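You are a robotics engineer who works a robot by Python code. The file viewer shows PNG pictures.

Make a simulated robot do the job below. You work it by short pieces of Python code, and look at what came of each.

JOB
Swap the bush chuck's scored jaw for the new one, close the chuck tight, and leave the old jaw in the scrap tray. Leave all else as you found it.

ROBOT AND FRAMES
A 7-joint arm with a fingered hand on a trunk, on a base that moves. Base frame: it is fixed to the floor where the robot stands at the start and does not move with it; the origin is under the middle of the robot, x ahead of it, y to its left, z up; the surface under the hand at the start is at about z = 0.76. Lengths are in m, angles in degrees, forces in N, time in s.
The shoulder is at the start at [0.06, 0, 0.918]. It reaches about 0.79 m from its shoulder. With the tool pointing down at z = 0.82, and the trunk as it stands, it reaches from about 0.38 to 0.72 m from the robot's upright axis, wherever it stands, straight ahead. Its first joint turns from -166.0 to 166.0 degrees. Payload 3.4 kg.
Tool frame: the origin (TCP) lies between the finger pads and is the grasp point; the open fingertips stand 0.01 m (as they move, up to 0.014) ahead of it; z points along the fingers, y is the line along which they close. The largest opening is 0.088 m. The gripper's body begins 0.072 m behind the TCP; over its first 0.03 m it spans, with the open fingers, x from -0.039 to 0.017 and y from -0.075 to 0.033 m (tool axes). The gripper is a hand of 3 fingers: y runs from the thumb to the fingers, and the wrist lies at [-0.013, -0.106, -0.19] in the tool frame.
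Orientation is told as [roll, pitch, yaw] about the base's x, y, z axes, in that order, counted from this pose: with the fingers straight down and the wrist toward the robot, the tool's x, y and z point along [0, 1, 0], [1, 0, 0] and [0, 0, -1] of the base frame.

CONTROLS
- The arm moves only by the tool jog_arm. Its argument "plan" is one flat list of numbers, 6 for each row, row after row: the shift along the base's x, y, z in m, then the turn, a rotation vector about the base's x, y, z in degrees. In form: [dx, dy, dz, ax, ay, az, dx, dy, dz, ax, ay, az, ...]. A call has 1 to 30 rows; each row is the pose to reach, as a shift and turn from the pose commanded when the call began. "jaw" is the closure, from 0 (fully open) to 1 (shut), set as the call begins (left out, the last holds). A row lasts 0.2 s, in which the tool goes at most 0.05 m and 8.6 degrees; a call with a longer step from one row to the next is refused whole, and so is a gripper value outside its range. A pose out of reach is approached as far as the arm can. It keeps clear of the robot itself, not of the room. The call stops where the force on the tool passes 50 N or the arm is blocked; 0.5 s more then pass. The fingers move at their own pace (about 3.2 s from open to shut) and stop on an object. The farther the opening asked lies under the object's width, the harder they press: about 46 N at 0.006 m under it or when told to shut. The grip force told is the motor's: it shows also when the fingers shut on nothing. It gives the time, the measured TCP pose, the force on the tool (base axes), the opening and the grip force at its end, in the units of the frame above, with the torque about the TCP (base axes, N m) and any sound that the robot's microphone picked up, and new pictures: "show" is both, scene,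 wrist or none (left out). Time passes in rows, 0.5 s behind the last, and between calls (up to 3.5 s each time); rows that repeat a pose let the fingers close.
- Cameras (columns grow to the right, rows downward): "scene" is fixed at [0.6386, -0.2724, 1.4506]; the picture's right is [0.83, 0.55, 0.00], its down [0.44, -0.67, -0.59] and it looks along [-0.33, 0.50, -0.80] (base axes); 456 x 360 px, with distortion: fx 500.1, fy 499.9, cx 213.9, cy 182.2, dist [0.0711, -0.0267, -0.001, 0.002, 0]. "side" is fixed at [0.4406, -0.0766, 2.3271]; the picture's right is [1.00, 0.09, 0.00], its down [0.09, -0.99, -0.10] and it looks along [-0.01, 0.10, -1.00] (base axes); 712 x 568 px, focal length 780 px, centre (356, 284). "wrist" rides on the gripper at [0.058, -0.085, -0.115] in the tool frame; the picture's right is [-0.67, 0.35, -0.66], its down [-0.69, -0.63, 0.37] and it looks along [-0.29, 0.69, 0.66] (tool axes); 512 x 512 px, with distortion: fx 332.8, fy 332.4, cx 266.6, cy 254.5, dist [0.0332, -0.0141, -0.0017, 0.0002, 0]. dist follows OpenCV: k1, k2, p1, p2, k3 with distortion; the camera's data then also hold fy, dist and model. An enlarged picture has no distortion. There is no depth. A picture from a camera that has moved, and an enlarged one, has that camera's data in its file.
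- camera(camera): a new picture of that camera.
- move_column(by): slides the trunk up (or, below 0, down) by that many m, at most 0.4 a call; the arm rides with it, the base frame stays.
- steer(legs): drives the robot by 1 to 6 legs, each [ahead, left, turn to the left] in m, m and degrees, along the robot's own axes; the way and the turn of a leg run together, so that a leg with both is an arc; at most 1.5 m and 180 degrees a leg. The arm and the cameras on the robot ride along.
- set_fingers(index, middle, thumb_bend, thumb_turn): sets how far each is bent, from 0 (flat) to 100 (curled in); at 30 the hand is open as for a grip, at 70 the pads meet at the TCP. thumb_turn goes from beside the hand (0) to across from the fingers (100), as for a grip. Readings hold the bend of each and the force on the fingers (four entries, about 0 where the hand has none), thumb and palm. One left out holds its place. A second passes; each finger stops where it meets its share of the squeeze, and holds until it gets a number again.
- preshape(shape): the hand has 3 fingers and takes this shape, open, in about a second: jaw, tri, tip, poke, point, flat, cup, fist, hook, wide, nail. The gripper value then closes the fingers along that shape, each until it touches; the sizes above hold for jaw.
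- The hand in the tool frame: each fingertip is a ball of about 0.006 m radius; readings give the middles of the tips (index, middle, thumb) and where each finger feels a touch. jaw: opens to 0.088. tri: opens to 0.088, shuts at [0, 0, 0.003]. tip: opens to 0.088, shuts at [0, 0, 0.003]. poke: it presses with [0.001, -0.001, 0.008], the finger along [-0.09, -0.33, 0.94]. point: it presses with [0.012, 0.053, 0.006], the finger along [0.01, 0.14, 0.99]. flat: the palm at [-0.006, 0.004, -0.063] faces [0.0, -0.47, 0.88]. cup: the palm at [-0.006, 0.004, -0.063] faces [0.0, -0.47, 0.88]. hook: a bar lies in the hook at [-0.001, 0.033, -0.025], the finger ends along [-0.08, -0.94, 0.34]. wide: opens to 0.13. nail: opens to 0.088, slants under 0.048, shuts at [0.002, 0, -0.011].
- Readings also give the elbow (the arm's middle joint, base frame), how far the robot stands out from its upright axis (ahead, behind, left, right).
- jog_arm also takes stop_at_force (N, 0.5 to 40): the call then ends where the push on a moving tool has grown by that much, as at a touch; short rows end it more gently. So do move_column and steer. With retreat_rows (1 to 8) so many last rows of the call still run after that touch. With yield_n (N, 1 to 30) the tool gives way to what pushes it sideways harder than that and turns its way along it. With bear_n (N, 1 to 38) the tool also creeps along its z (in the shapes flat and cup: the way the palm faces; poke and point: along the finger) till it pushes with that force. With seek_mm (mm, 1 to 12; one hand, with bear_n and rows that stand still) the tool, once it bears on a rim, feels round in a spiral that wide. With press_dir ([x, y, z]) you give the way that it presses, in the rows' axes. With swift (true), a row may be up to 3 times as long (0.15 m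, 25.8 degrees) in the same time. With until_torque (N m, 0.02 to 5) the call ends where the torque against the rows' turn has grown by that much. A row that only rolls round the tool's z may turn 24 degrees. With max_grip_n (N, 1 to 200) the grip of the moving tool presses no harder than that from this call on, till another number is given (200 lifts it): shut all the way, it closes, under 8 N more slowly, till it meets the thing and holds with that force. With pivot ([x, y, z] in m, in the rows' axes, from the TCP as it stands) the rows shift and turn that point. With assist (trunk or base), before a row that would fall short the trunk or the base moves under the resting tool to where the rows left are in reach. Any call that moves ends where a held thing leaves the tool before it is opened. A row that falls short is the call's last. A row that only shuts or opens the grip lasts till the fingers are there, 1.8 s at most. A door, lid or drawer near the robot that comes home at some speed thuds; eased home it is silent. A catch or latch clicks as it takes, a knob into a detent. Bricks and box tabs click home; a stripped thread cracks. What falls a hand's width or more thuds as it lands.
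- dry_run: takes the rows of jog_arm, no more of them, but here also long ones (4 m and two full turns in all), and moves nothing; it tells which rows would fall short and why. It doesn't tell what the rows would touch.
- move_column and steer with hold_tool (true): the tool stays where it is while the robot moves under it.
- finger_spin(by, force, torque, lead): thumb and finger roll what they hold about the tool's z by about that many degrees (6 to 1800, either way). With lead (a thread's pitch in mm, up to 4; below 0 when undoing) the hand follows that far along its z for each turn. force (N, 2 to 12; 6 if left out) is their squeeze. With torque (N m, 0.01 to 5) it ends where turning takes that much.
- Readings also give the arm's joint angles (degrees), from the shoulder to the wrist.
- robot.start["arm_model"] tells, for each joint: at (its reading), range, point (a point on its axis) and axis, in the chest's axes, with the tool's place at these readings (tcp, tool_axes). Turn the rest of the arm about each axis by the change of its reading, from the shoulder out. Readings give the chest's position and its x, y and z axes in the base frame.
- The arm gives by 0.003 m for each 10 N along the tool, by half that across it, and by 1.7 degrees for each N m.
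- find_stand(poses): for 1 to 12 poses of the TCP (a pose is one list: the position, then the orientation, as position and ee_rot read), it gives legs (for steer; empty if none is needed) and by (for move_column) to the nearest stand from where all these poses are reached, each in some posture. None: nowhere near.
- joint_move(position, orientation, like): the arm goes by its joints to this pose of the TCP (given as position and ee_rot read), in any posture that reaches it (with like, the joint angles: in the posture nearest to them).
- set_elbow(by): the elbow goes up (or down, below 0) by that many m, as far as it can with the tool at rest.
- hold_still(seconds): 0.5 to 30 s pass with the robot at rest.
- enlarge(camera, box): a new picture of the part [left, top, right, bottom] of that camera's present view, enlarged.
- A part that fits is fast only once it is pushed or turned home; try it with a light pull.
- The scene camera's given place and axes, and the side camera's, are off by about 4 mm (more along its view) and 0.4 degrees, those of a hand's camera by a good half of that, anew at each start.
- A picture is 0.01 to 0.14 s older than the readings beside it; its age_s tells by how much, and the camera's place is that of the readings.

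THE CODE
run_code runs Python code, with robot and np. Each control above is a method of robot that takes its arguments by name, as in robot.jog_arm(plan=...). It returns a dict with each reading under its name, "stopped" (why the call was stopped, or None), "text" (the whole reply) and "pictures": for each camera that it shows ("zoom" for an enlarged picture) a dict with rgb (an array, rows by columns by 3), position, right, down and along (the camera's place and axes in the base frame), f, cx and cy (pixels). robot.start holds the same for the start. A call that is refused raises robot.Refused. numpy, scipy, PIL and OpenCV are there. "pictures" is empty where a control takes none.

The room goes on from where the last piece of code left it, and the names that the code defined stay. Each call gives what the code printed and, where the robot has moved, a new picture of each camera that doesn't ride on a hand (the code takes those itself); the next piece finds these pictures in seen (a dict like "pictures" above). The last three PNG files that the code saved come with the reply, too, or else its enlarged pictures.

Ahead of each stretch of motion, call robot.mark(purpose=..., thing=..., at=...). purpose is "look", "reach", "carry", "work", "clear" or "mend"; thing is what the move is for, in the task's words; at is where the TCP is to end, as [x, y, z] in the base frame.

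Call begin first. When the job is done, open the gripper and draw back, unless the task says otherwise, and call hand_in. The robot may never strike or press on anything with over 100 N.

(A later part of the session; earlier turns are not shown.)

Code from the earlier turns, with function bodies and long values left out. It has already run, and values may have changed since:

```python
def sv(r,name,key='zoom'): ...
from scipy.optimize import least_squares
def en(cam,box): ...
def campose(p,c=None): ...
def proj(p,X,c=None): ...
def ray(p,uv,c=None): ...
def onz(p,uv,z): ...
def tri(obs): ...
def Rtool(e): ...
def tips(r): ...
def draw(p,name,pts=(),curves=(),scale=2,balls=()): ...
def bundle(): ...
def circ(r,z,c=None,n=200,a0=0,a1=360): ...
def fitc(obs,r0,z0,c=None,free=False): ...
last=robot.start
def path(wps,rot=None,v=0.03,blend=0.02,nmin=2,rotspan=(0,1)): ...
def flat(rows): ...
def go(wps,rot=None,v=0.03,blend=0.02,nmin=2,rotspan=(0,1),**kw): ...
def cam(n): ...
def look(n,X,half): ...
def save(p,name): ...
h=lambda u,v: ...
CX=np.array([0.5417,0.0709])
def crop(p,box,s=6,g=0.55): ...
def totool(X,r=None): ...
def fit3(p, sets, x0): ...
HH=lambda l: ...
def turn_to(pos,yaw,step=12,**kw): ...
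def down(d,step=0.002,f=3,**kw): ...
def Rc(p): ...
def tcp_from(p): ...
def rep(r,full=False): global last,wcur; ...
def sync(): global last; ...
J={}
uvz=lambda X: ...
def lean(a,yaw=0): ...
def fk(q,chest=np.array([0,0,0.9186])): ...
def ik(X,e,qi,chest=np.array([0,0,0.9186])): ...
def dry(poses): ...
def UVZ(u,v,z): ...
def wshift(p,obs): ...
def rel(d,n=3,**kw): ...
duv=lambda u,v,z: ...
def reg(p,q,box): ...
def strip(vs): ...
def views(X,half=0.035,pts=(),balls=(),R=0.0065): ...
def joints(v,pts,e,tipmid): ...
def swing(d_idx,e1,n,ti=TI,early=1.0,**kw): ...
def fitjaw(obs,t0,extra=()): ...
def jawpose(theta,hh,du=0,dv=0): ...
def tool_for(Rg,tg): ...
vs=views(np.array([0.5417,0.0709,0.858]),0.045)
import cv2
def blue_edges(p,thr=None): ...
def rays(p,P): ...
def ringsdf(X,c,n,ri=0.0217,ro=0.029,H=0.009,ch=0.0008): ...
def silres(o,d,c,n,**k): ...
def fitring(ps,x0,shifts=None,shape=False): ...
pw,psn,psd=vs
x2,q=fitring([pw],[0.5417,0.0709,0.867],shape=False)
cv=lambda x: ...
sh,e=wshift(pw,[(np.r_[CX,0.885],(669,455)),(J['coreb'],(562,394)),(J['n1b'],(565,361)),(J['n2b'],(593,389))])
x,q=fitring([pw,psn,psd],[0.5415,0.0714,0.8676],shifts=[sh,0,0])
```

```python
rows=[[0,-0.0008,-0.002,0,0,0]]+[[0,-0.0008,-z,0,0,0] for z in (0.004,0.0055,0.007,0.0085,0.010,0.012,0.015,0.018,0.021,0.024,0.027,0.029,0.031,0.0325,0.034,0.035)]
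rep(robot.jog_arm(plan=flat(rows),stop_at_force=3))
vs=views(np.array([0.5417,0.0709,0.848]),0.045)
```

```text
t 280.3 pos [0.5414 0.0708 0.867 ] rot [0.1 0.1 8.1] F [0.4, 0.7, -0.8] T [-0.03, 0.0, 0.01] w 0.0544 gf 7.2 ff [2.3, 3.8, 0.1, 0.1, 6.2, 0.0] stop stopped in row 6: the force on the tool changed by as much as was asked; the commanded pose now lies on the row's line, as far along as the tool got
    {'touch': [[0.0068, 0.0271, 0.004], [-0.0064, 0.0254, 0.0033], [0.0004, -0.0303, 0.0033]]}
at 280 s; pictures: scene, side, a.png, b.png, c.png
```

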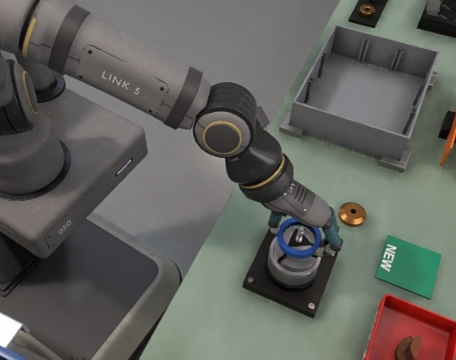

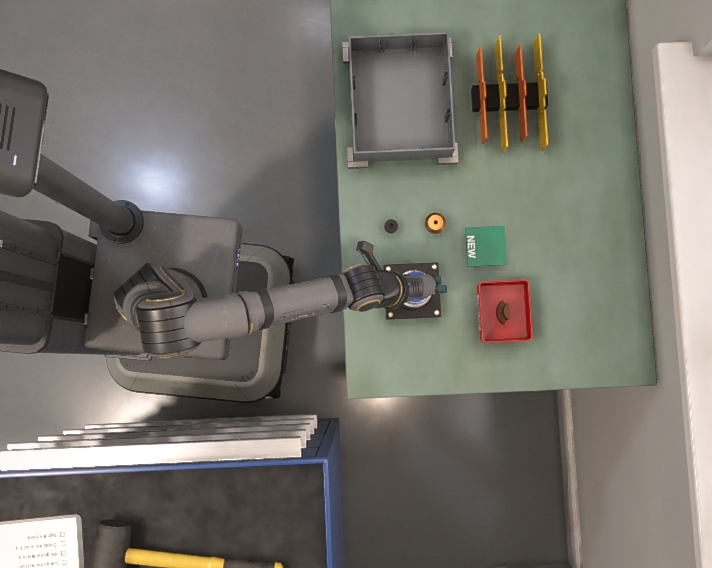

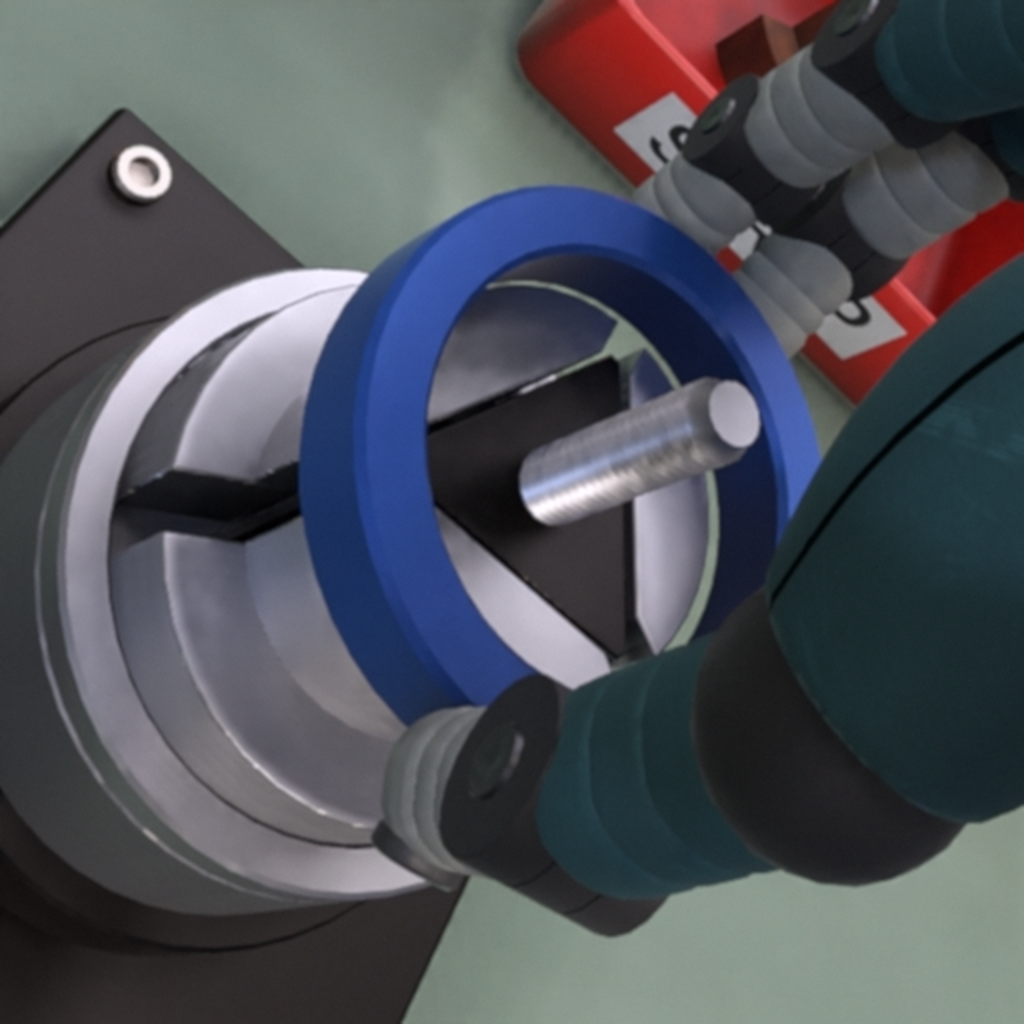

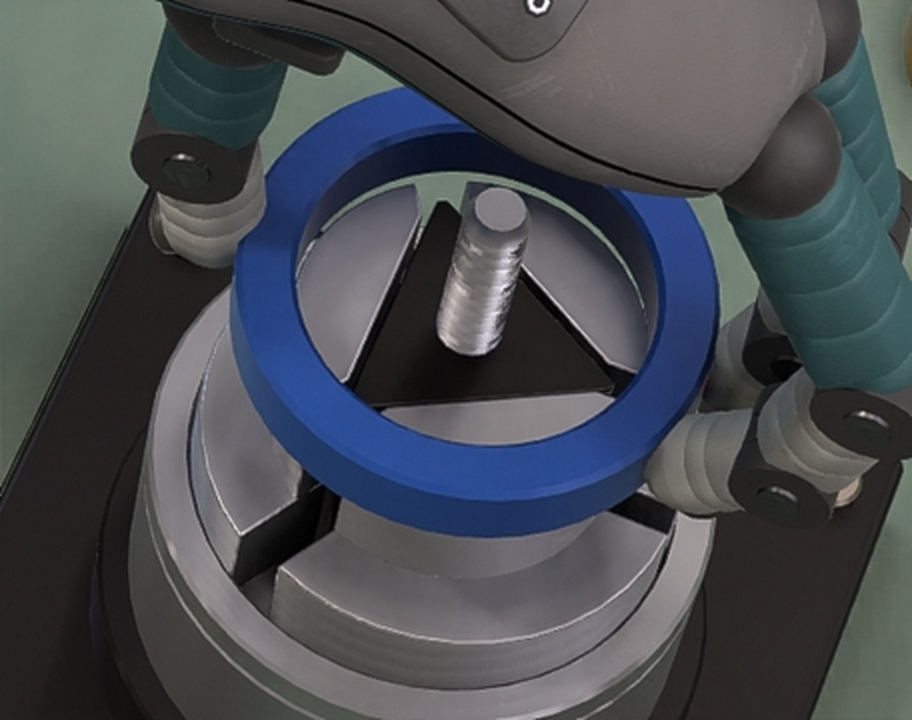

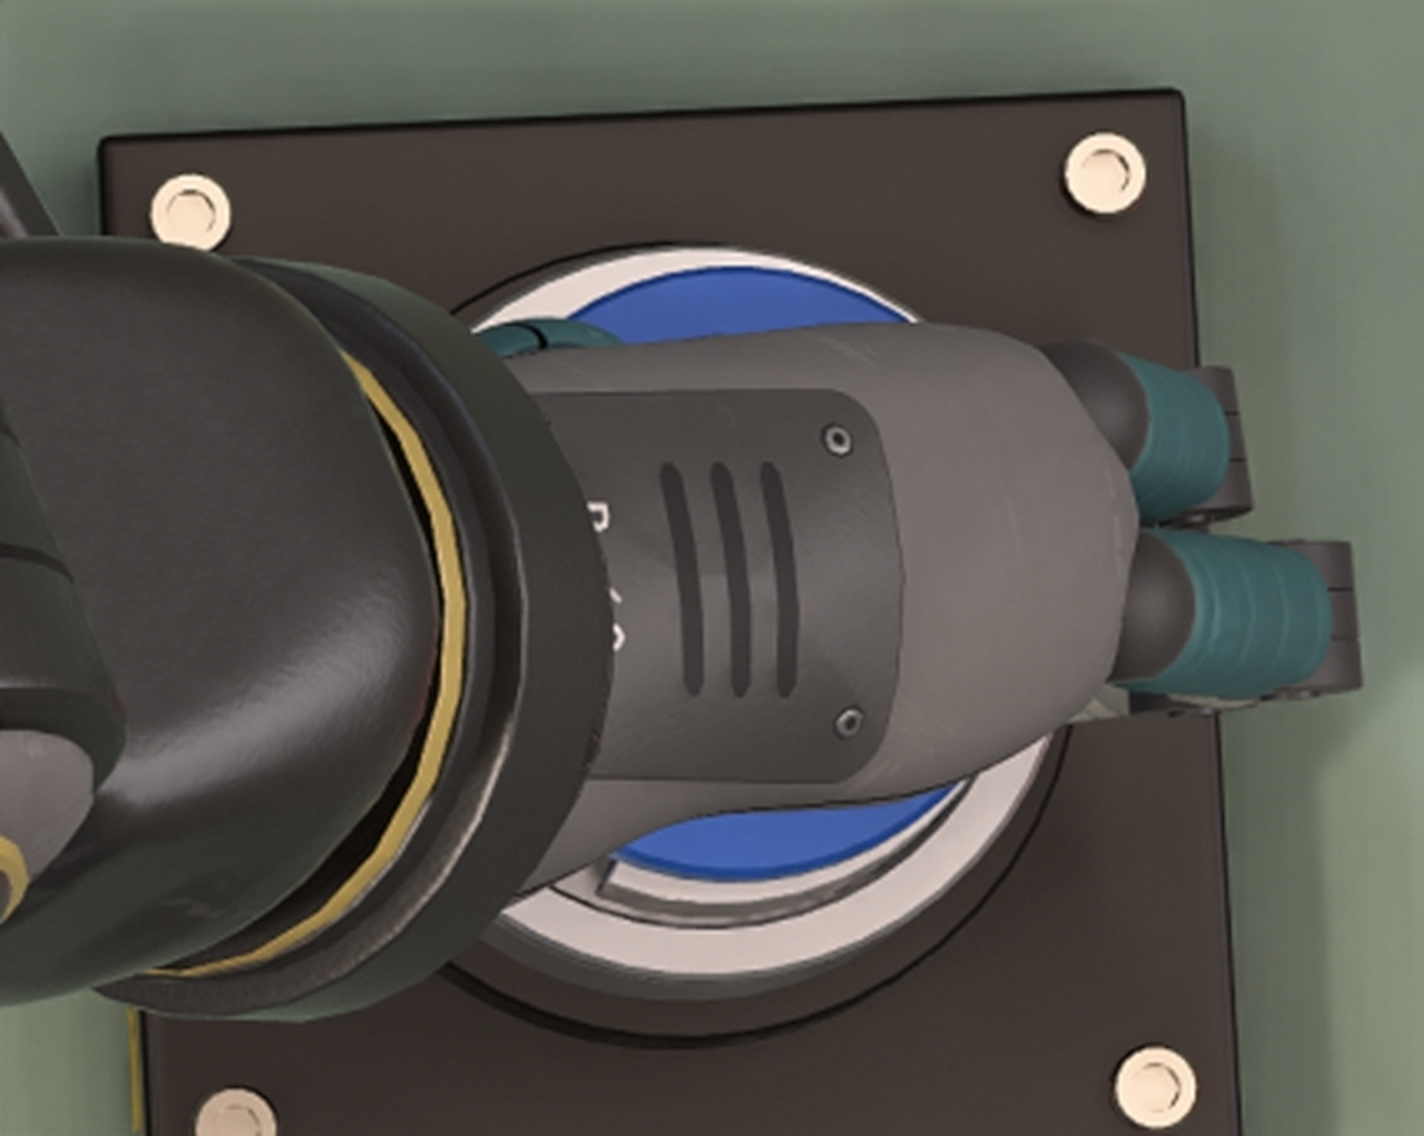

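```python
pw,psn,psd=vs
sh,e=wshift(pw,[(np.r_[CX,0.885],(733,413)),(J['coreb'],(616,356)),(J['n1b'],(619,318)),(J['n2b'],(646,349))]); print(sh,e)
for ps_,shs in (([psn,psd],None),([pw,psn],[sh,0]),([pw,psn,psd],[sh,0,0])):
    x,q=fitring(ps_,[0.5415,0.0704,0.863],shifts=shs); print(x.round(5),np.degrees(x[3:5]*30).round(1),round(q,2))
a=look('wrist',np.r_[CX,0.859],0.028); b=look('scene',np.r_[CX,0.859],0.030)
draw(a,'a.png'); draw(b,'b.png',curves=[circ(0.021,0.858)])
print(last['text'])
```

```text
[ 0.0002 -0.0023 -0.0005] [ 1.8 -3.1 -1.3 -1.3 -1.   2.3  0.2  2.8]
[ 0.5413  0.0705  0.8625 -0.0013 -0.0018] [-2.3 -3.1] 0.42
[ 0.5413  0.0703  0.8633 -0.0013 -0.0008] [-2.3 -1.3] 0.39
[ 0.5413  0.0703  0.8632 -0.0013 -0.001 ] [-2.2 -1.8] 0.37
t: 280.3
position: [0.5414, 0.07, 0.8664]
ee_rot: [0.1, 0.1, 8.1]
contact_force: [0.4, 0.7, -0.8]
wrist_torque: [-0.03, 0.0, 0.01]
grip_width: 0.0544
finger_force: 7.2
shape: tri
bend: [46.0, 48.0, 44.0, 99.0]
finger forces: [2.3, 3.8, 0.1, 0.1, 6.2, 0.0]
fingertips: [[0.0072, 0.0323, 0.0044], [-0.0076, 0.0307, 0.0035], [0.0003, -0.034, 0.0028]]
touch: [[0.0068, 0.0271, 0.004], [-0.0064, 0.0254, 0.0033], [0.0004, -0.0303, 0.0033]]
joint angles: [-138.1, -19.7, -124.1, 104.4, -32.3, 29.8, 22.3]
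elbow: [0.1573, -0.0503, 1.1555]
joints allow a turn about the tool's z of: [90.0, -110.0]
trunk travel left (down, up): [-0.391, 0.199]
robot x, y, heading: [-0.0037, 0.0031, 0.1]
stands out: [0.6, 0.245, 0.237, 0.237]
chest position: [0.0001, 0.0006, 0.9167]
chest axes: [[1.0, 0.0, 0.0001], [0.0, 1.0, -0.0005], [-0.0001, 0.0005, 1.0]]
stopped in row 6: the force on the tool changed by as much as was asked; the commanded pose now lies on the row's line, as far along as the tool got
at 280 s; pictures: a.png, b.png
```

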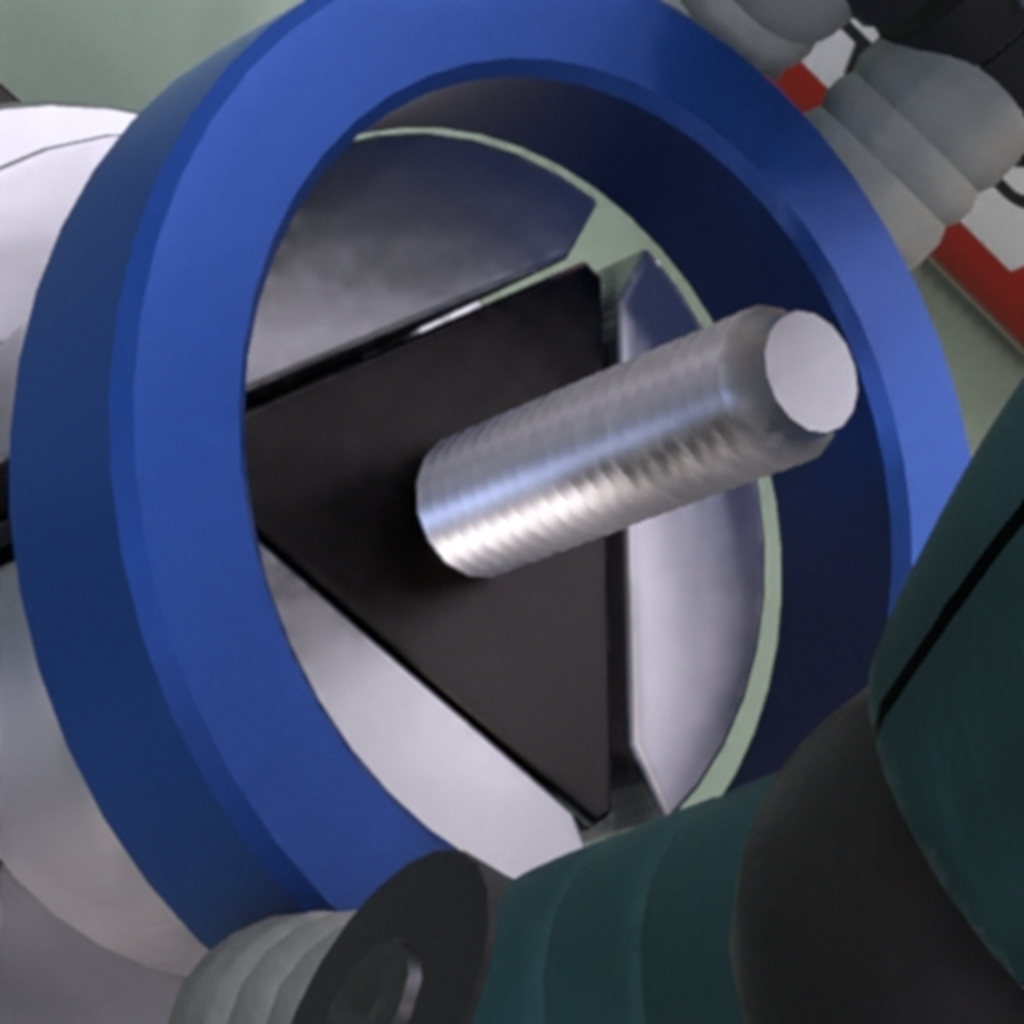

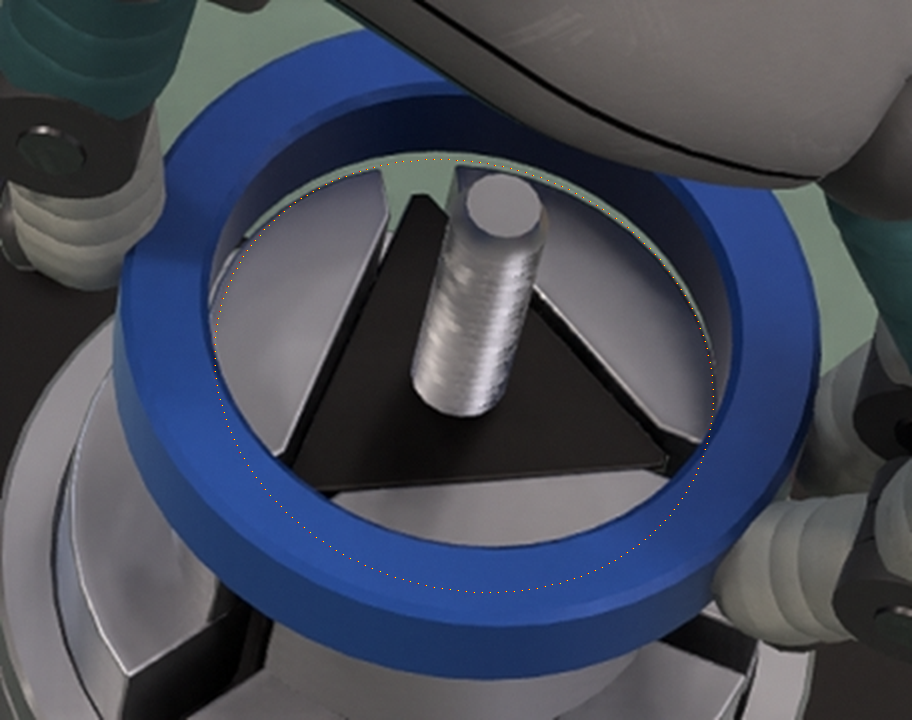

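```python
dx,dy=0.0005,0.0006
rows=[[dx,dy,0.0,0,0,0]]+[[dx,dy,-z,0,0,0] for z in (0.0005,0.0012,0.002,0.003,0.0045,0.006,0.008,0.011,0.014,0.017,0.020,0.0225,0.0245,0.026,0.0275,0.029)]
rep(robot.jog_arm(plan=flat(rows),stop_at_force=3))
vs=views(np.array([0.5417,0.0709,0.848]),0.045)
```

```text
t 284.6 pos [0.5419 0.0713 0.8408] rot [0.2 0.2 8. ] F [-0.5, 0.2, -0.1] T [0.02, 0.05, 0.02] w 0.0544 gf 7.3 ff [2.3, 3.4, 0.0, 0.0, 6.0, 0.0] stop stopped in row 17: the force on the tool changed by as much as was asked; the commanded pose now lies on the row's line, as far along as the tool got
    {'touch': [[0.0069, 0.0268, 0.0036], [-0.0058, 0.0258, 0.0026], [0.0003, -0.0299, 0.003]]}
at 285 s; pictures: scene, side, a.png, b.png, c.png
```

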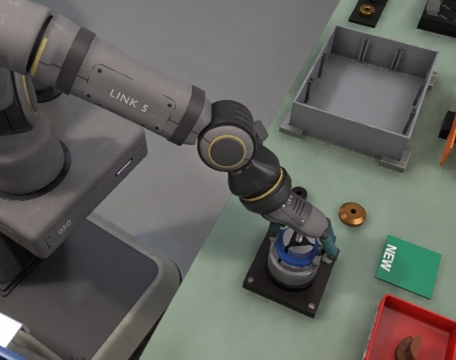

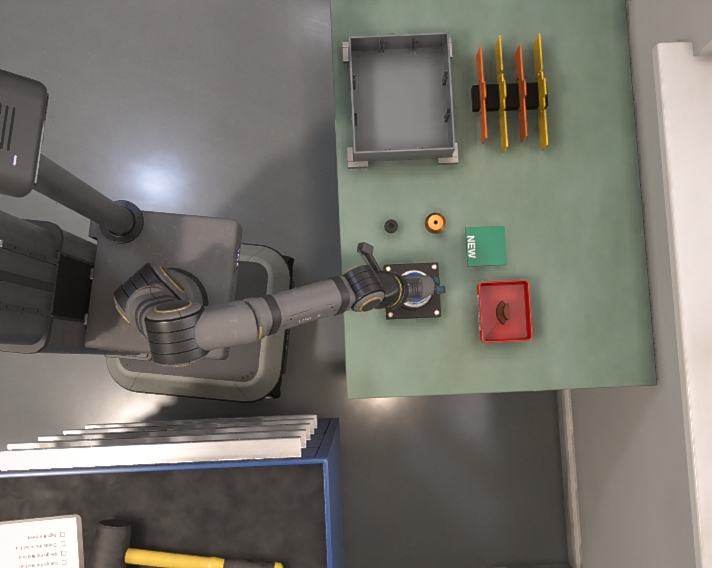

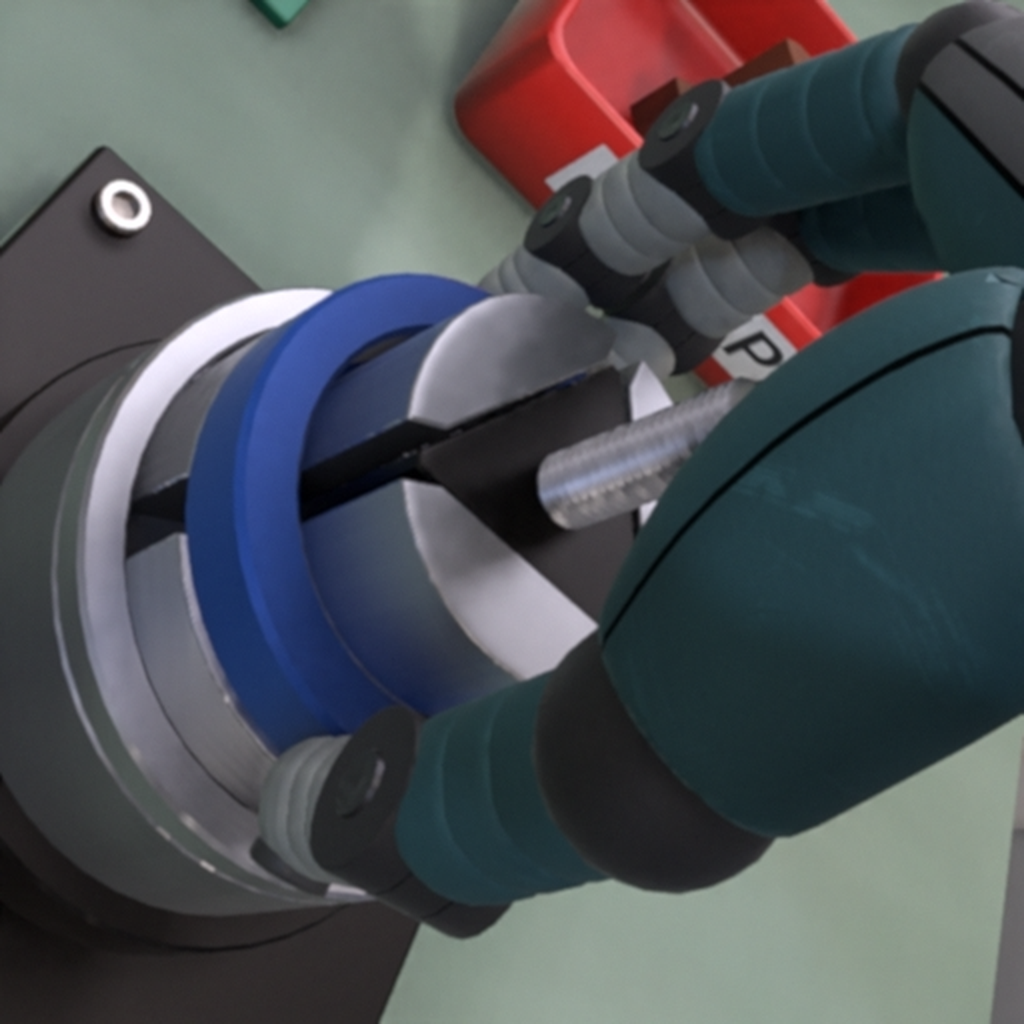

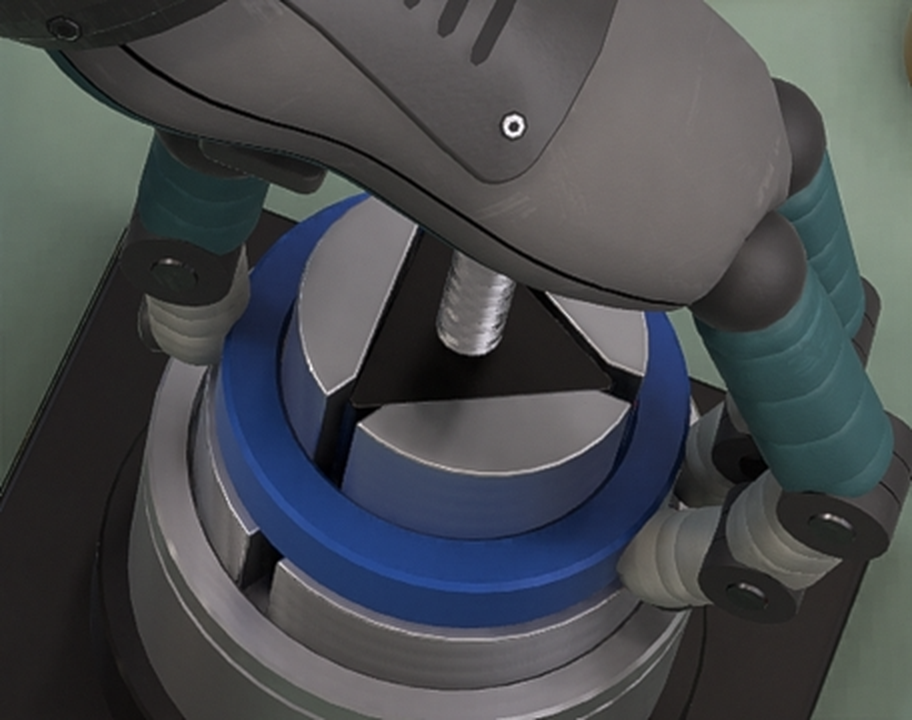

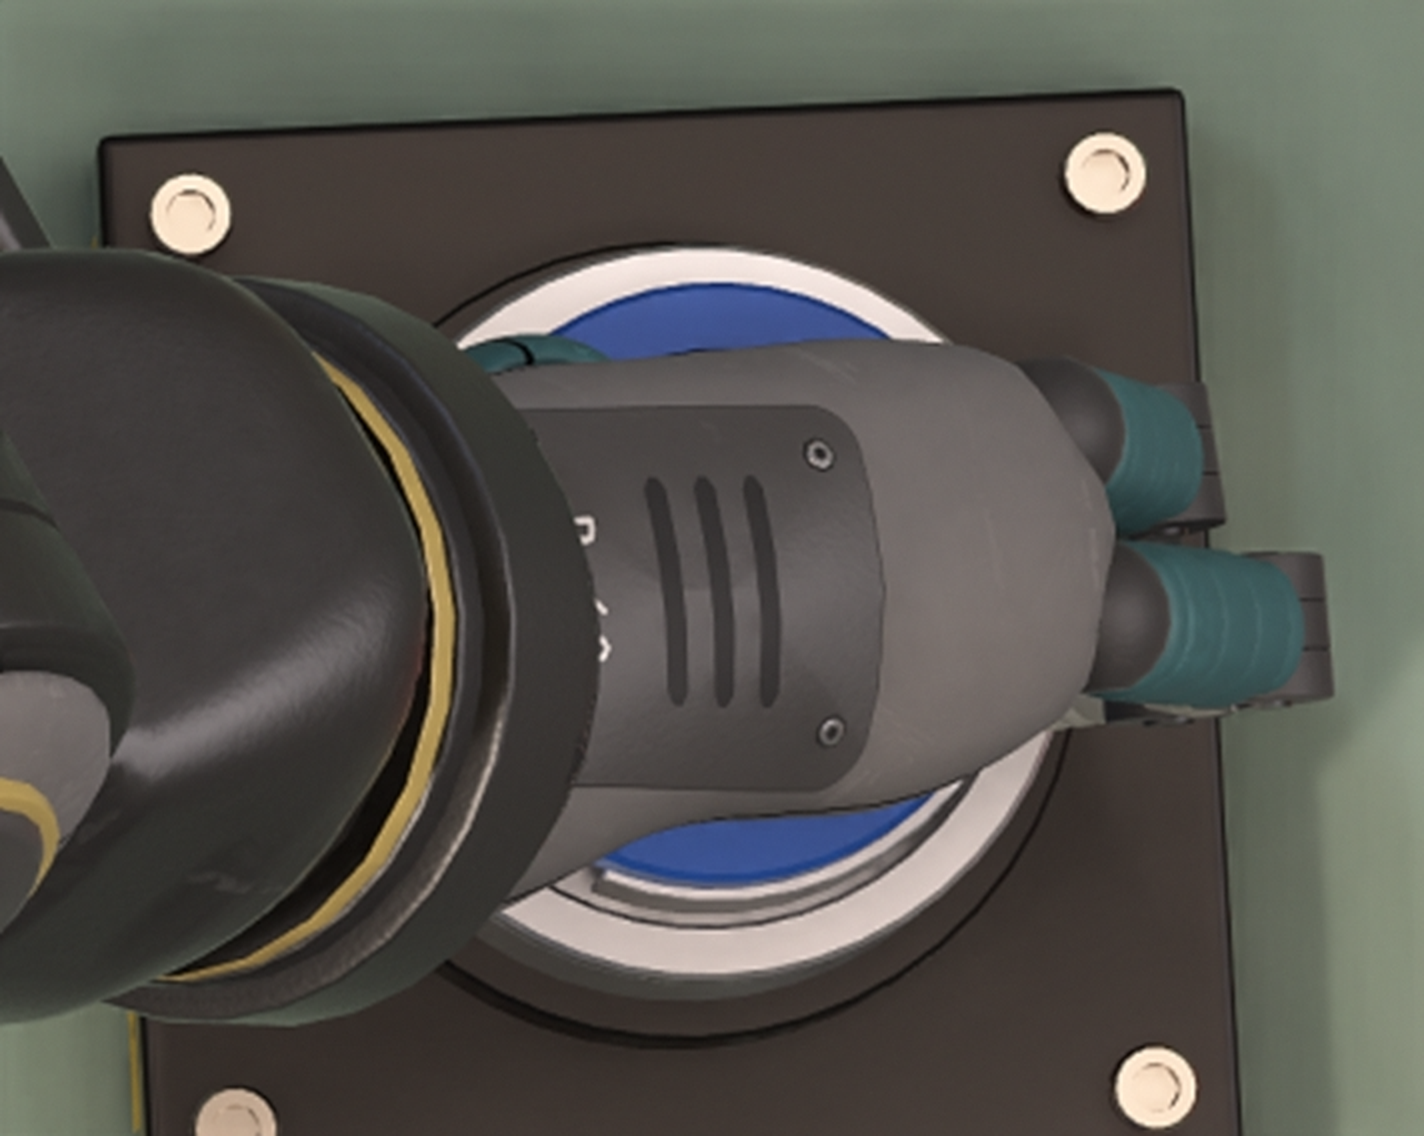

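```python
pc1=look('scene',np.array([0.575,0.2136,0.767]),0.032); pc2=look('side',np.array([0.575,0.2136,0.767]),0.04)
cc=np.array([0.575,0.2136])
capc=lambda c,zb:[circ(0.021,zb,c=c),circ(0.021,zb+0.0075,c=c),circ(0.015,zb+0.0135,c=c),circ(0.0045,zb+0.0135,c=c)]
draw(pc1,'a.png',curves=capc(cc,0.760)); draw(pc2,'b.png',curves=capc(cc,0.760))
dry([([0.5419,0.0713,0.905],[0,0,8]),([0.575,0.214,0.89],[0,0,8]),([0.575,0.214,0.77],[0,0,8])])
```

```text
every row is in reach
fingertips at the last pose, as now bent (base frame): [[0.605, 0.226, 0.765], [0.606, 0.212, 0.766], [0.541, 0.21, 0.766]]
(X, e, qi, chest=array([0.    , 0.    , 0.9186]))
at 285 s; pictures: scene, side, a.png, b.png
```

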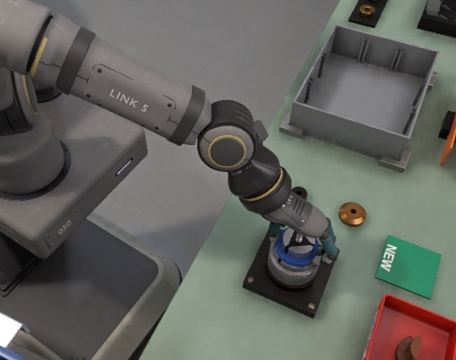

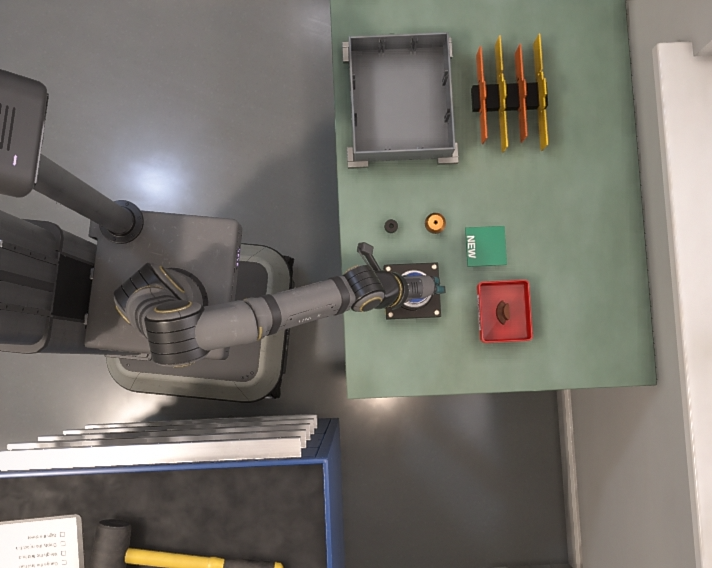

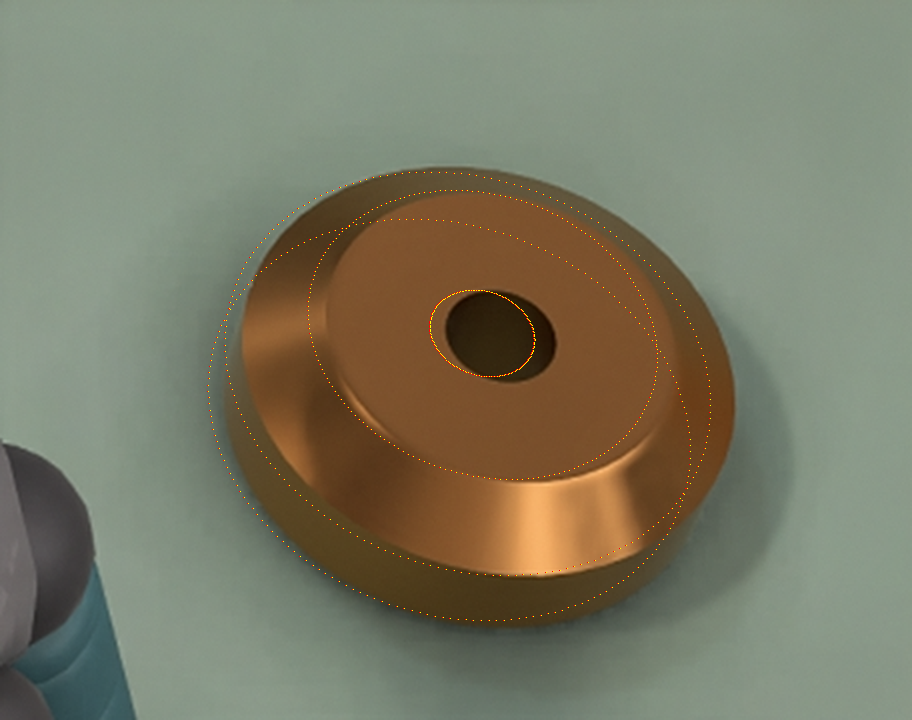

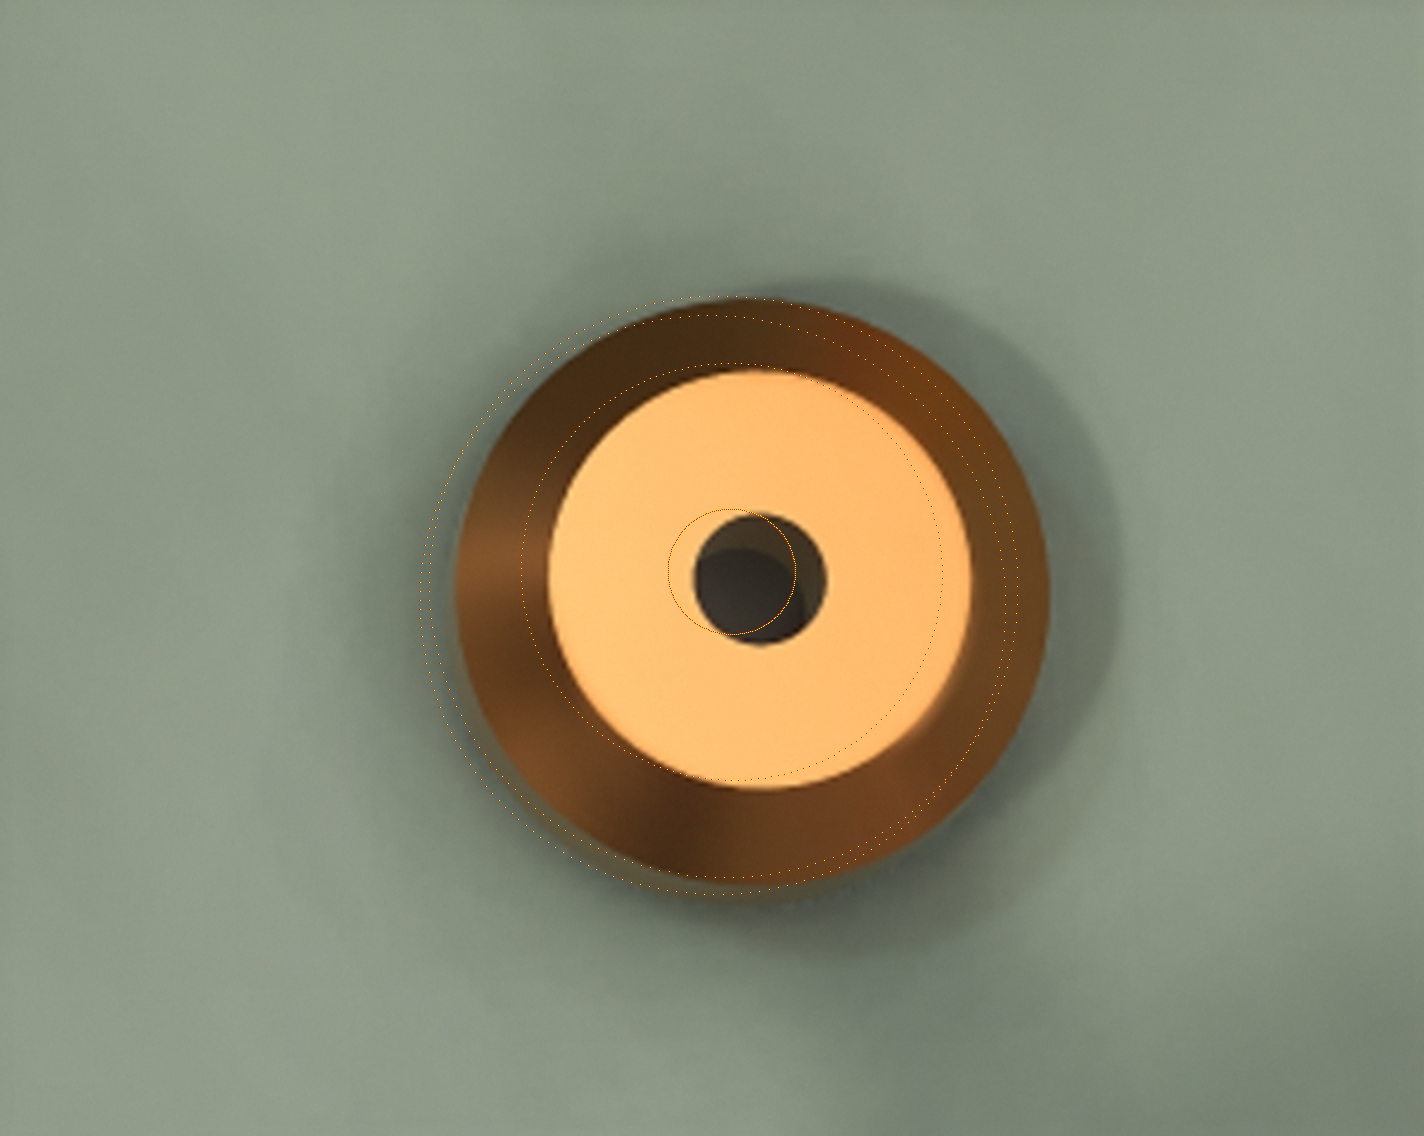

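```python
robot.mark(purpose="clear",thing="the chuck's ring",at=[0.542,0.071,0.905])
rep(robot.jog_arm(plan=[0]*6,jaw=0.23))
robot.mark(purpose="reach",thing="the chuck's cap",at=[0.576,0.214,0.770])
go([[0.5419,0.0713,0.915],[0.576,0.214,0.895],[0.576,0.214,0.792]],rot=[0,0,8],v=0.035,blend=0.03)
print(last['joint angles'],last['elbow'])
vs=views(np.array([0.5768,0.2136,0.775]),0.05,pts=[np.r_[last['position'][:2],0.7735]],balls=tips(last))
draw(vs[0],'a.png',curves=capc(np.array(last['position'][:2]),0.760))
```

```text
t 285.7 pos [0.5418 0.0718 0.8405] rot [0.2 0.1 8. ] F [0.8, -0.1, -0.3] T [0.01, -0.01, 0.0] w 0.0708 gf 0.0 ff [0.0, 0.1, 0.1, 0.0, 0.0, 0.0] stop None
    {'mean force': [0.2, -0.23, 0.14]}
t 289.0 pos [0.5759 0.2138 0.7909] rot [-0.1 -0.2  8.1] F [-0.7, 0.2, 0.0] T [0.0, -0.03, 0.0] w 0.0709 gf 0.1 ff [0.0, 0.1, 0.0, 0.0, 0.0, 0.0] stop None
[-161.0, -52.9, -115.5, 88.8, -85.2, 48.8, 64.4] [0.2765, -0.0414, 1.0639]
at 289 s; pictures: scene, side, b.png, c.png, a.png
```

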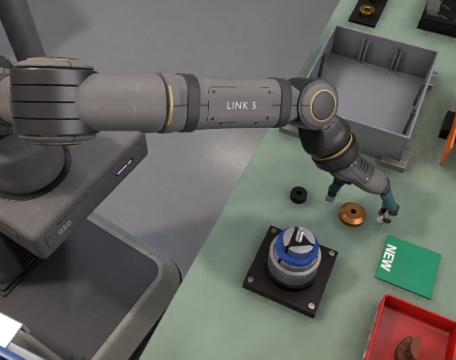

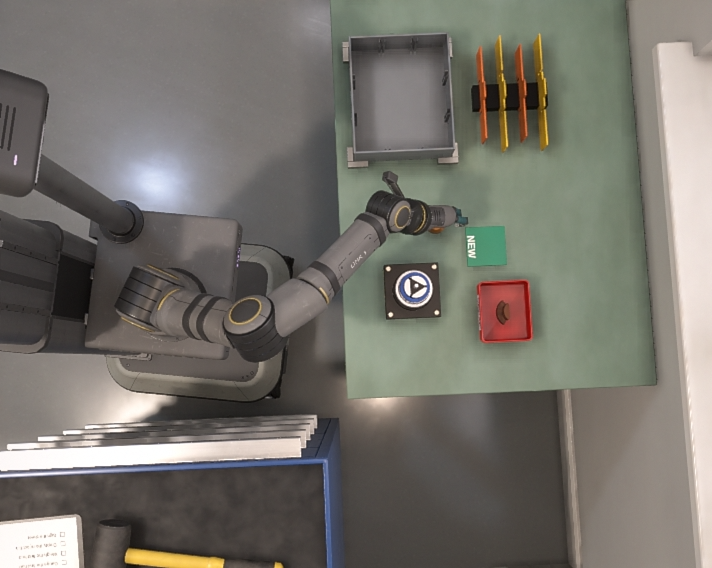

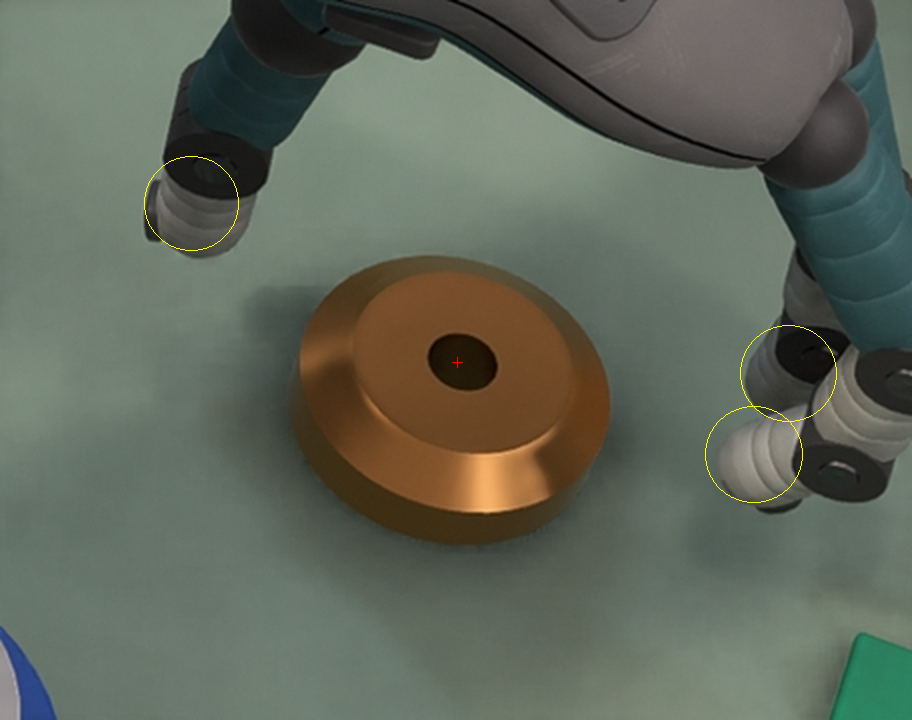

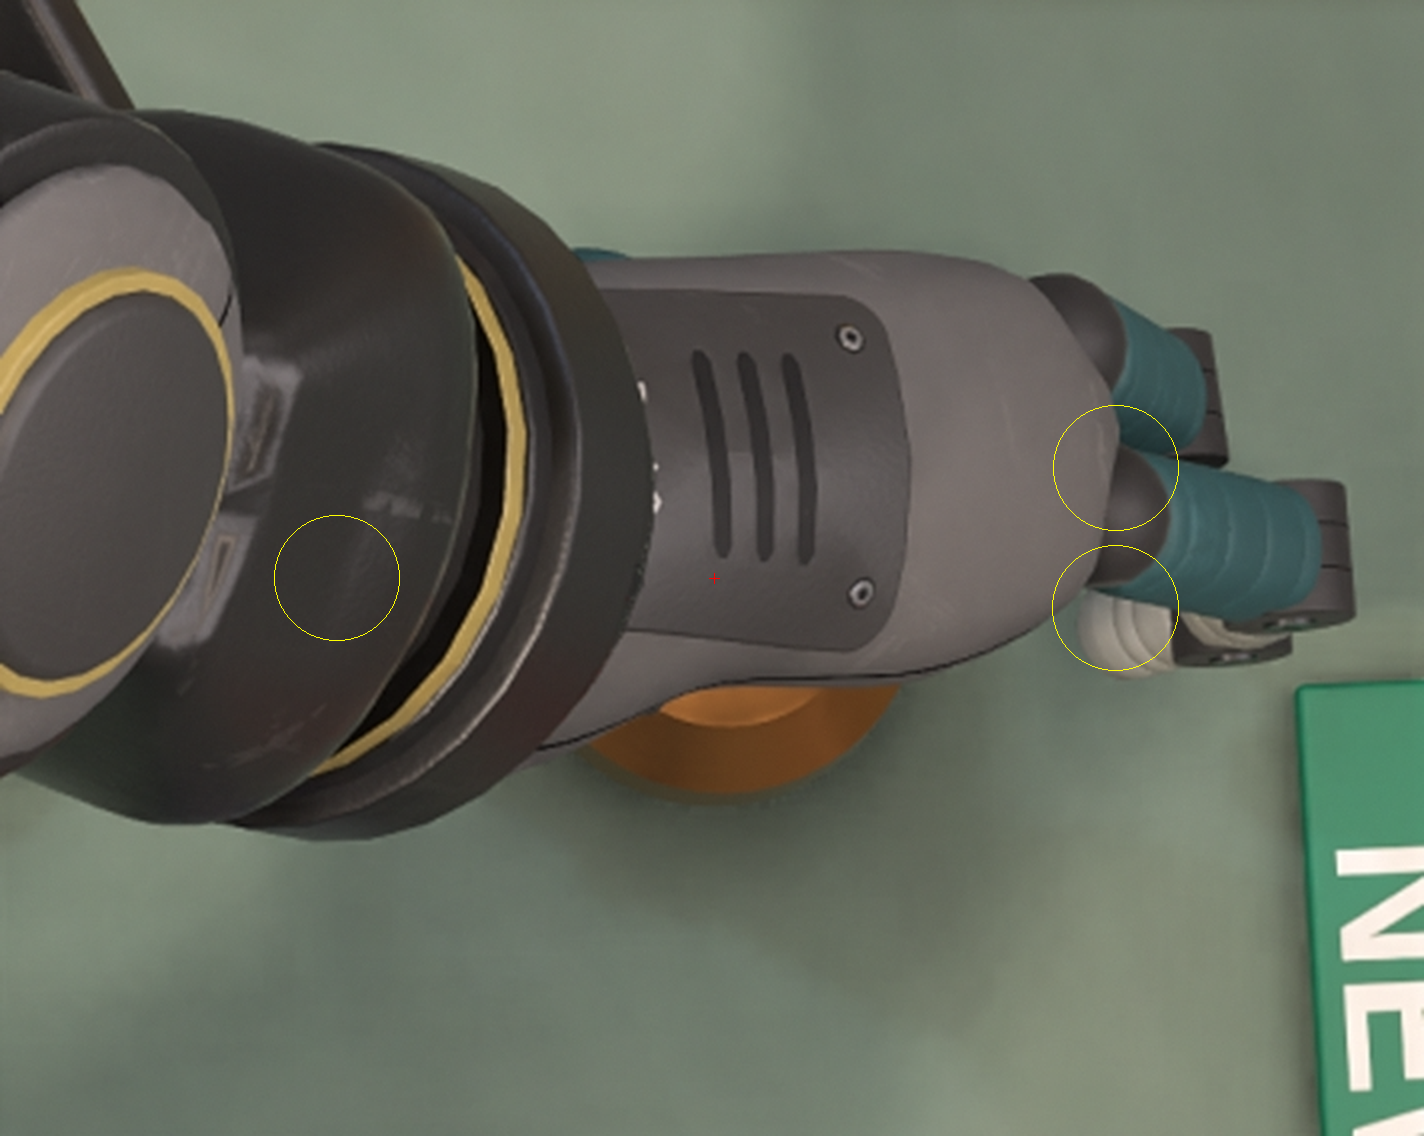

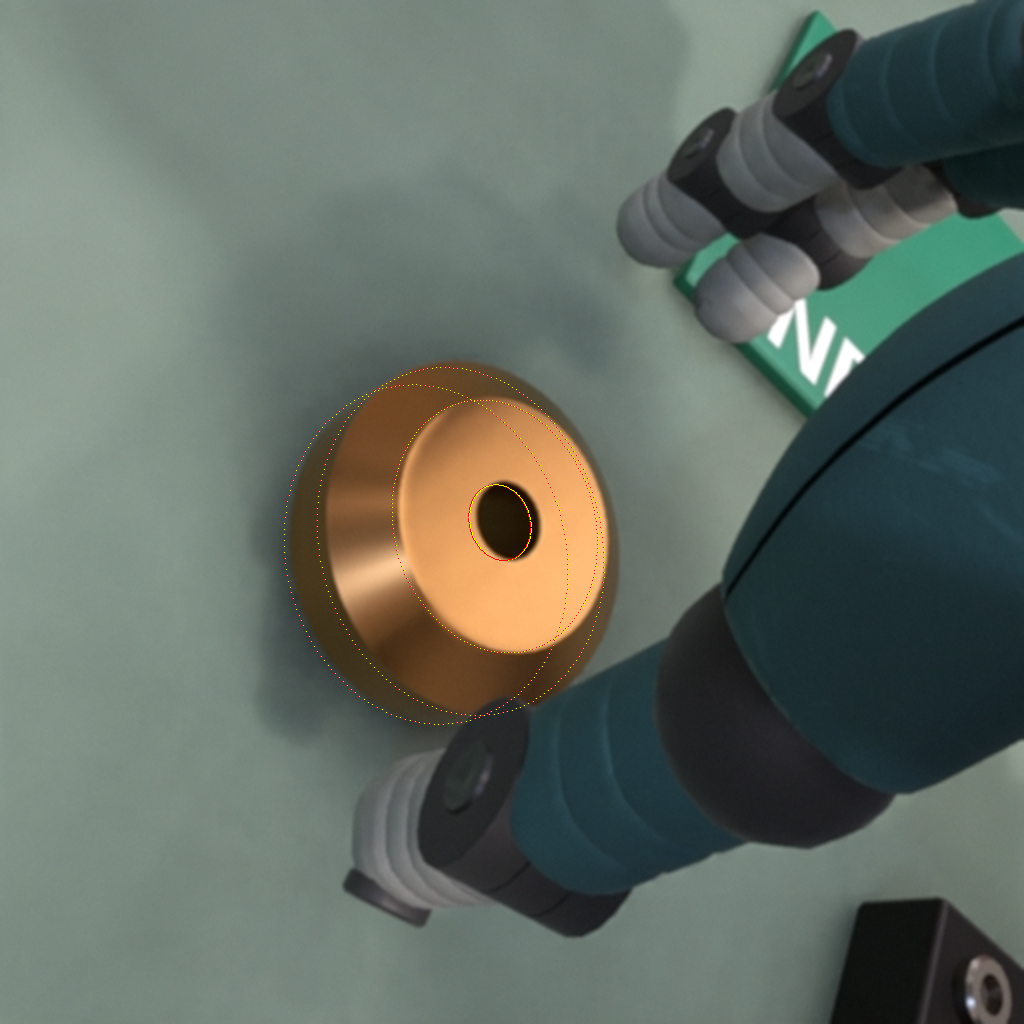

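```python
rows=[[0.0003,0,-z,0,0,0] for z in (0.003,0.008,0.013,0.017,0.019,0.0203)]
rep(robot.jog_arm(plan=flat(rows),jaw=0.44,stop_at_force=3))
vs=views(np.array([0.5768,0.2136,0.768]),0.04,balls=tips(last)); print(tips(last))
```

```text
t 290.8 pos [0.5768 0.2142 0.7705] rot [-0.2 -0.1  8.1] F [-0.7, -0.2, 0.4] T [-0.01, 0.0, 0.01] w 0.0499 gf 0.1 ff [0.1, 0.0, 0.0, 0.0, 0.0, 0.0] stop None
[[0.6052 0.2253 0.7664]
 [0.6087 0.2121 0.7671]
 [0.5449 0.2095 0.7674]]
at 291 s; pictures: scene, side, a.png, b.png, c.png
```

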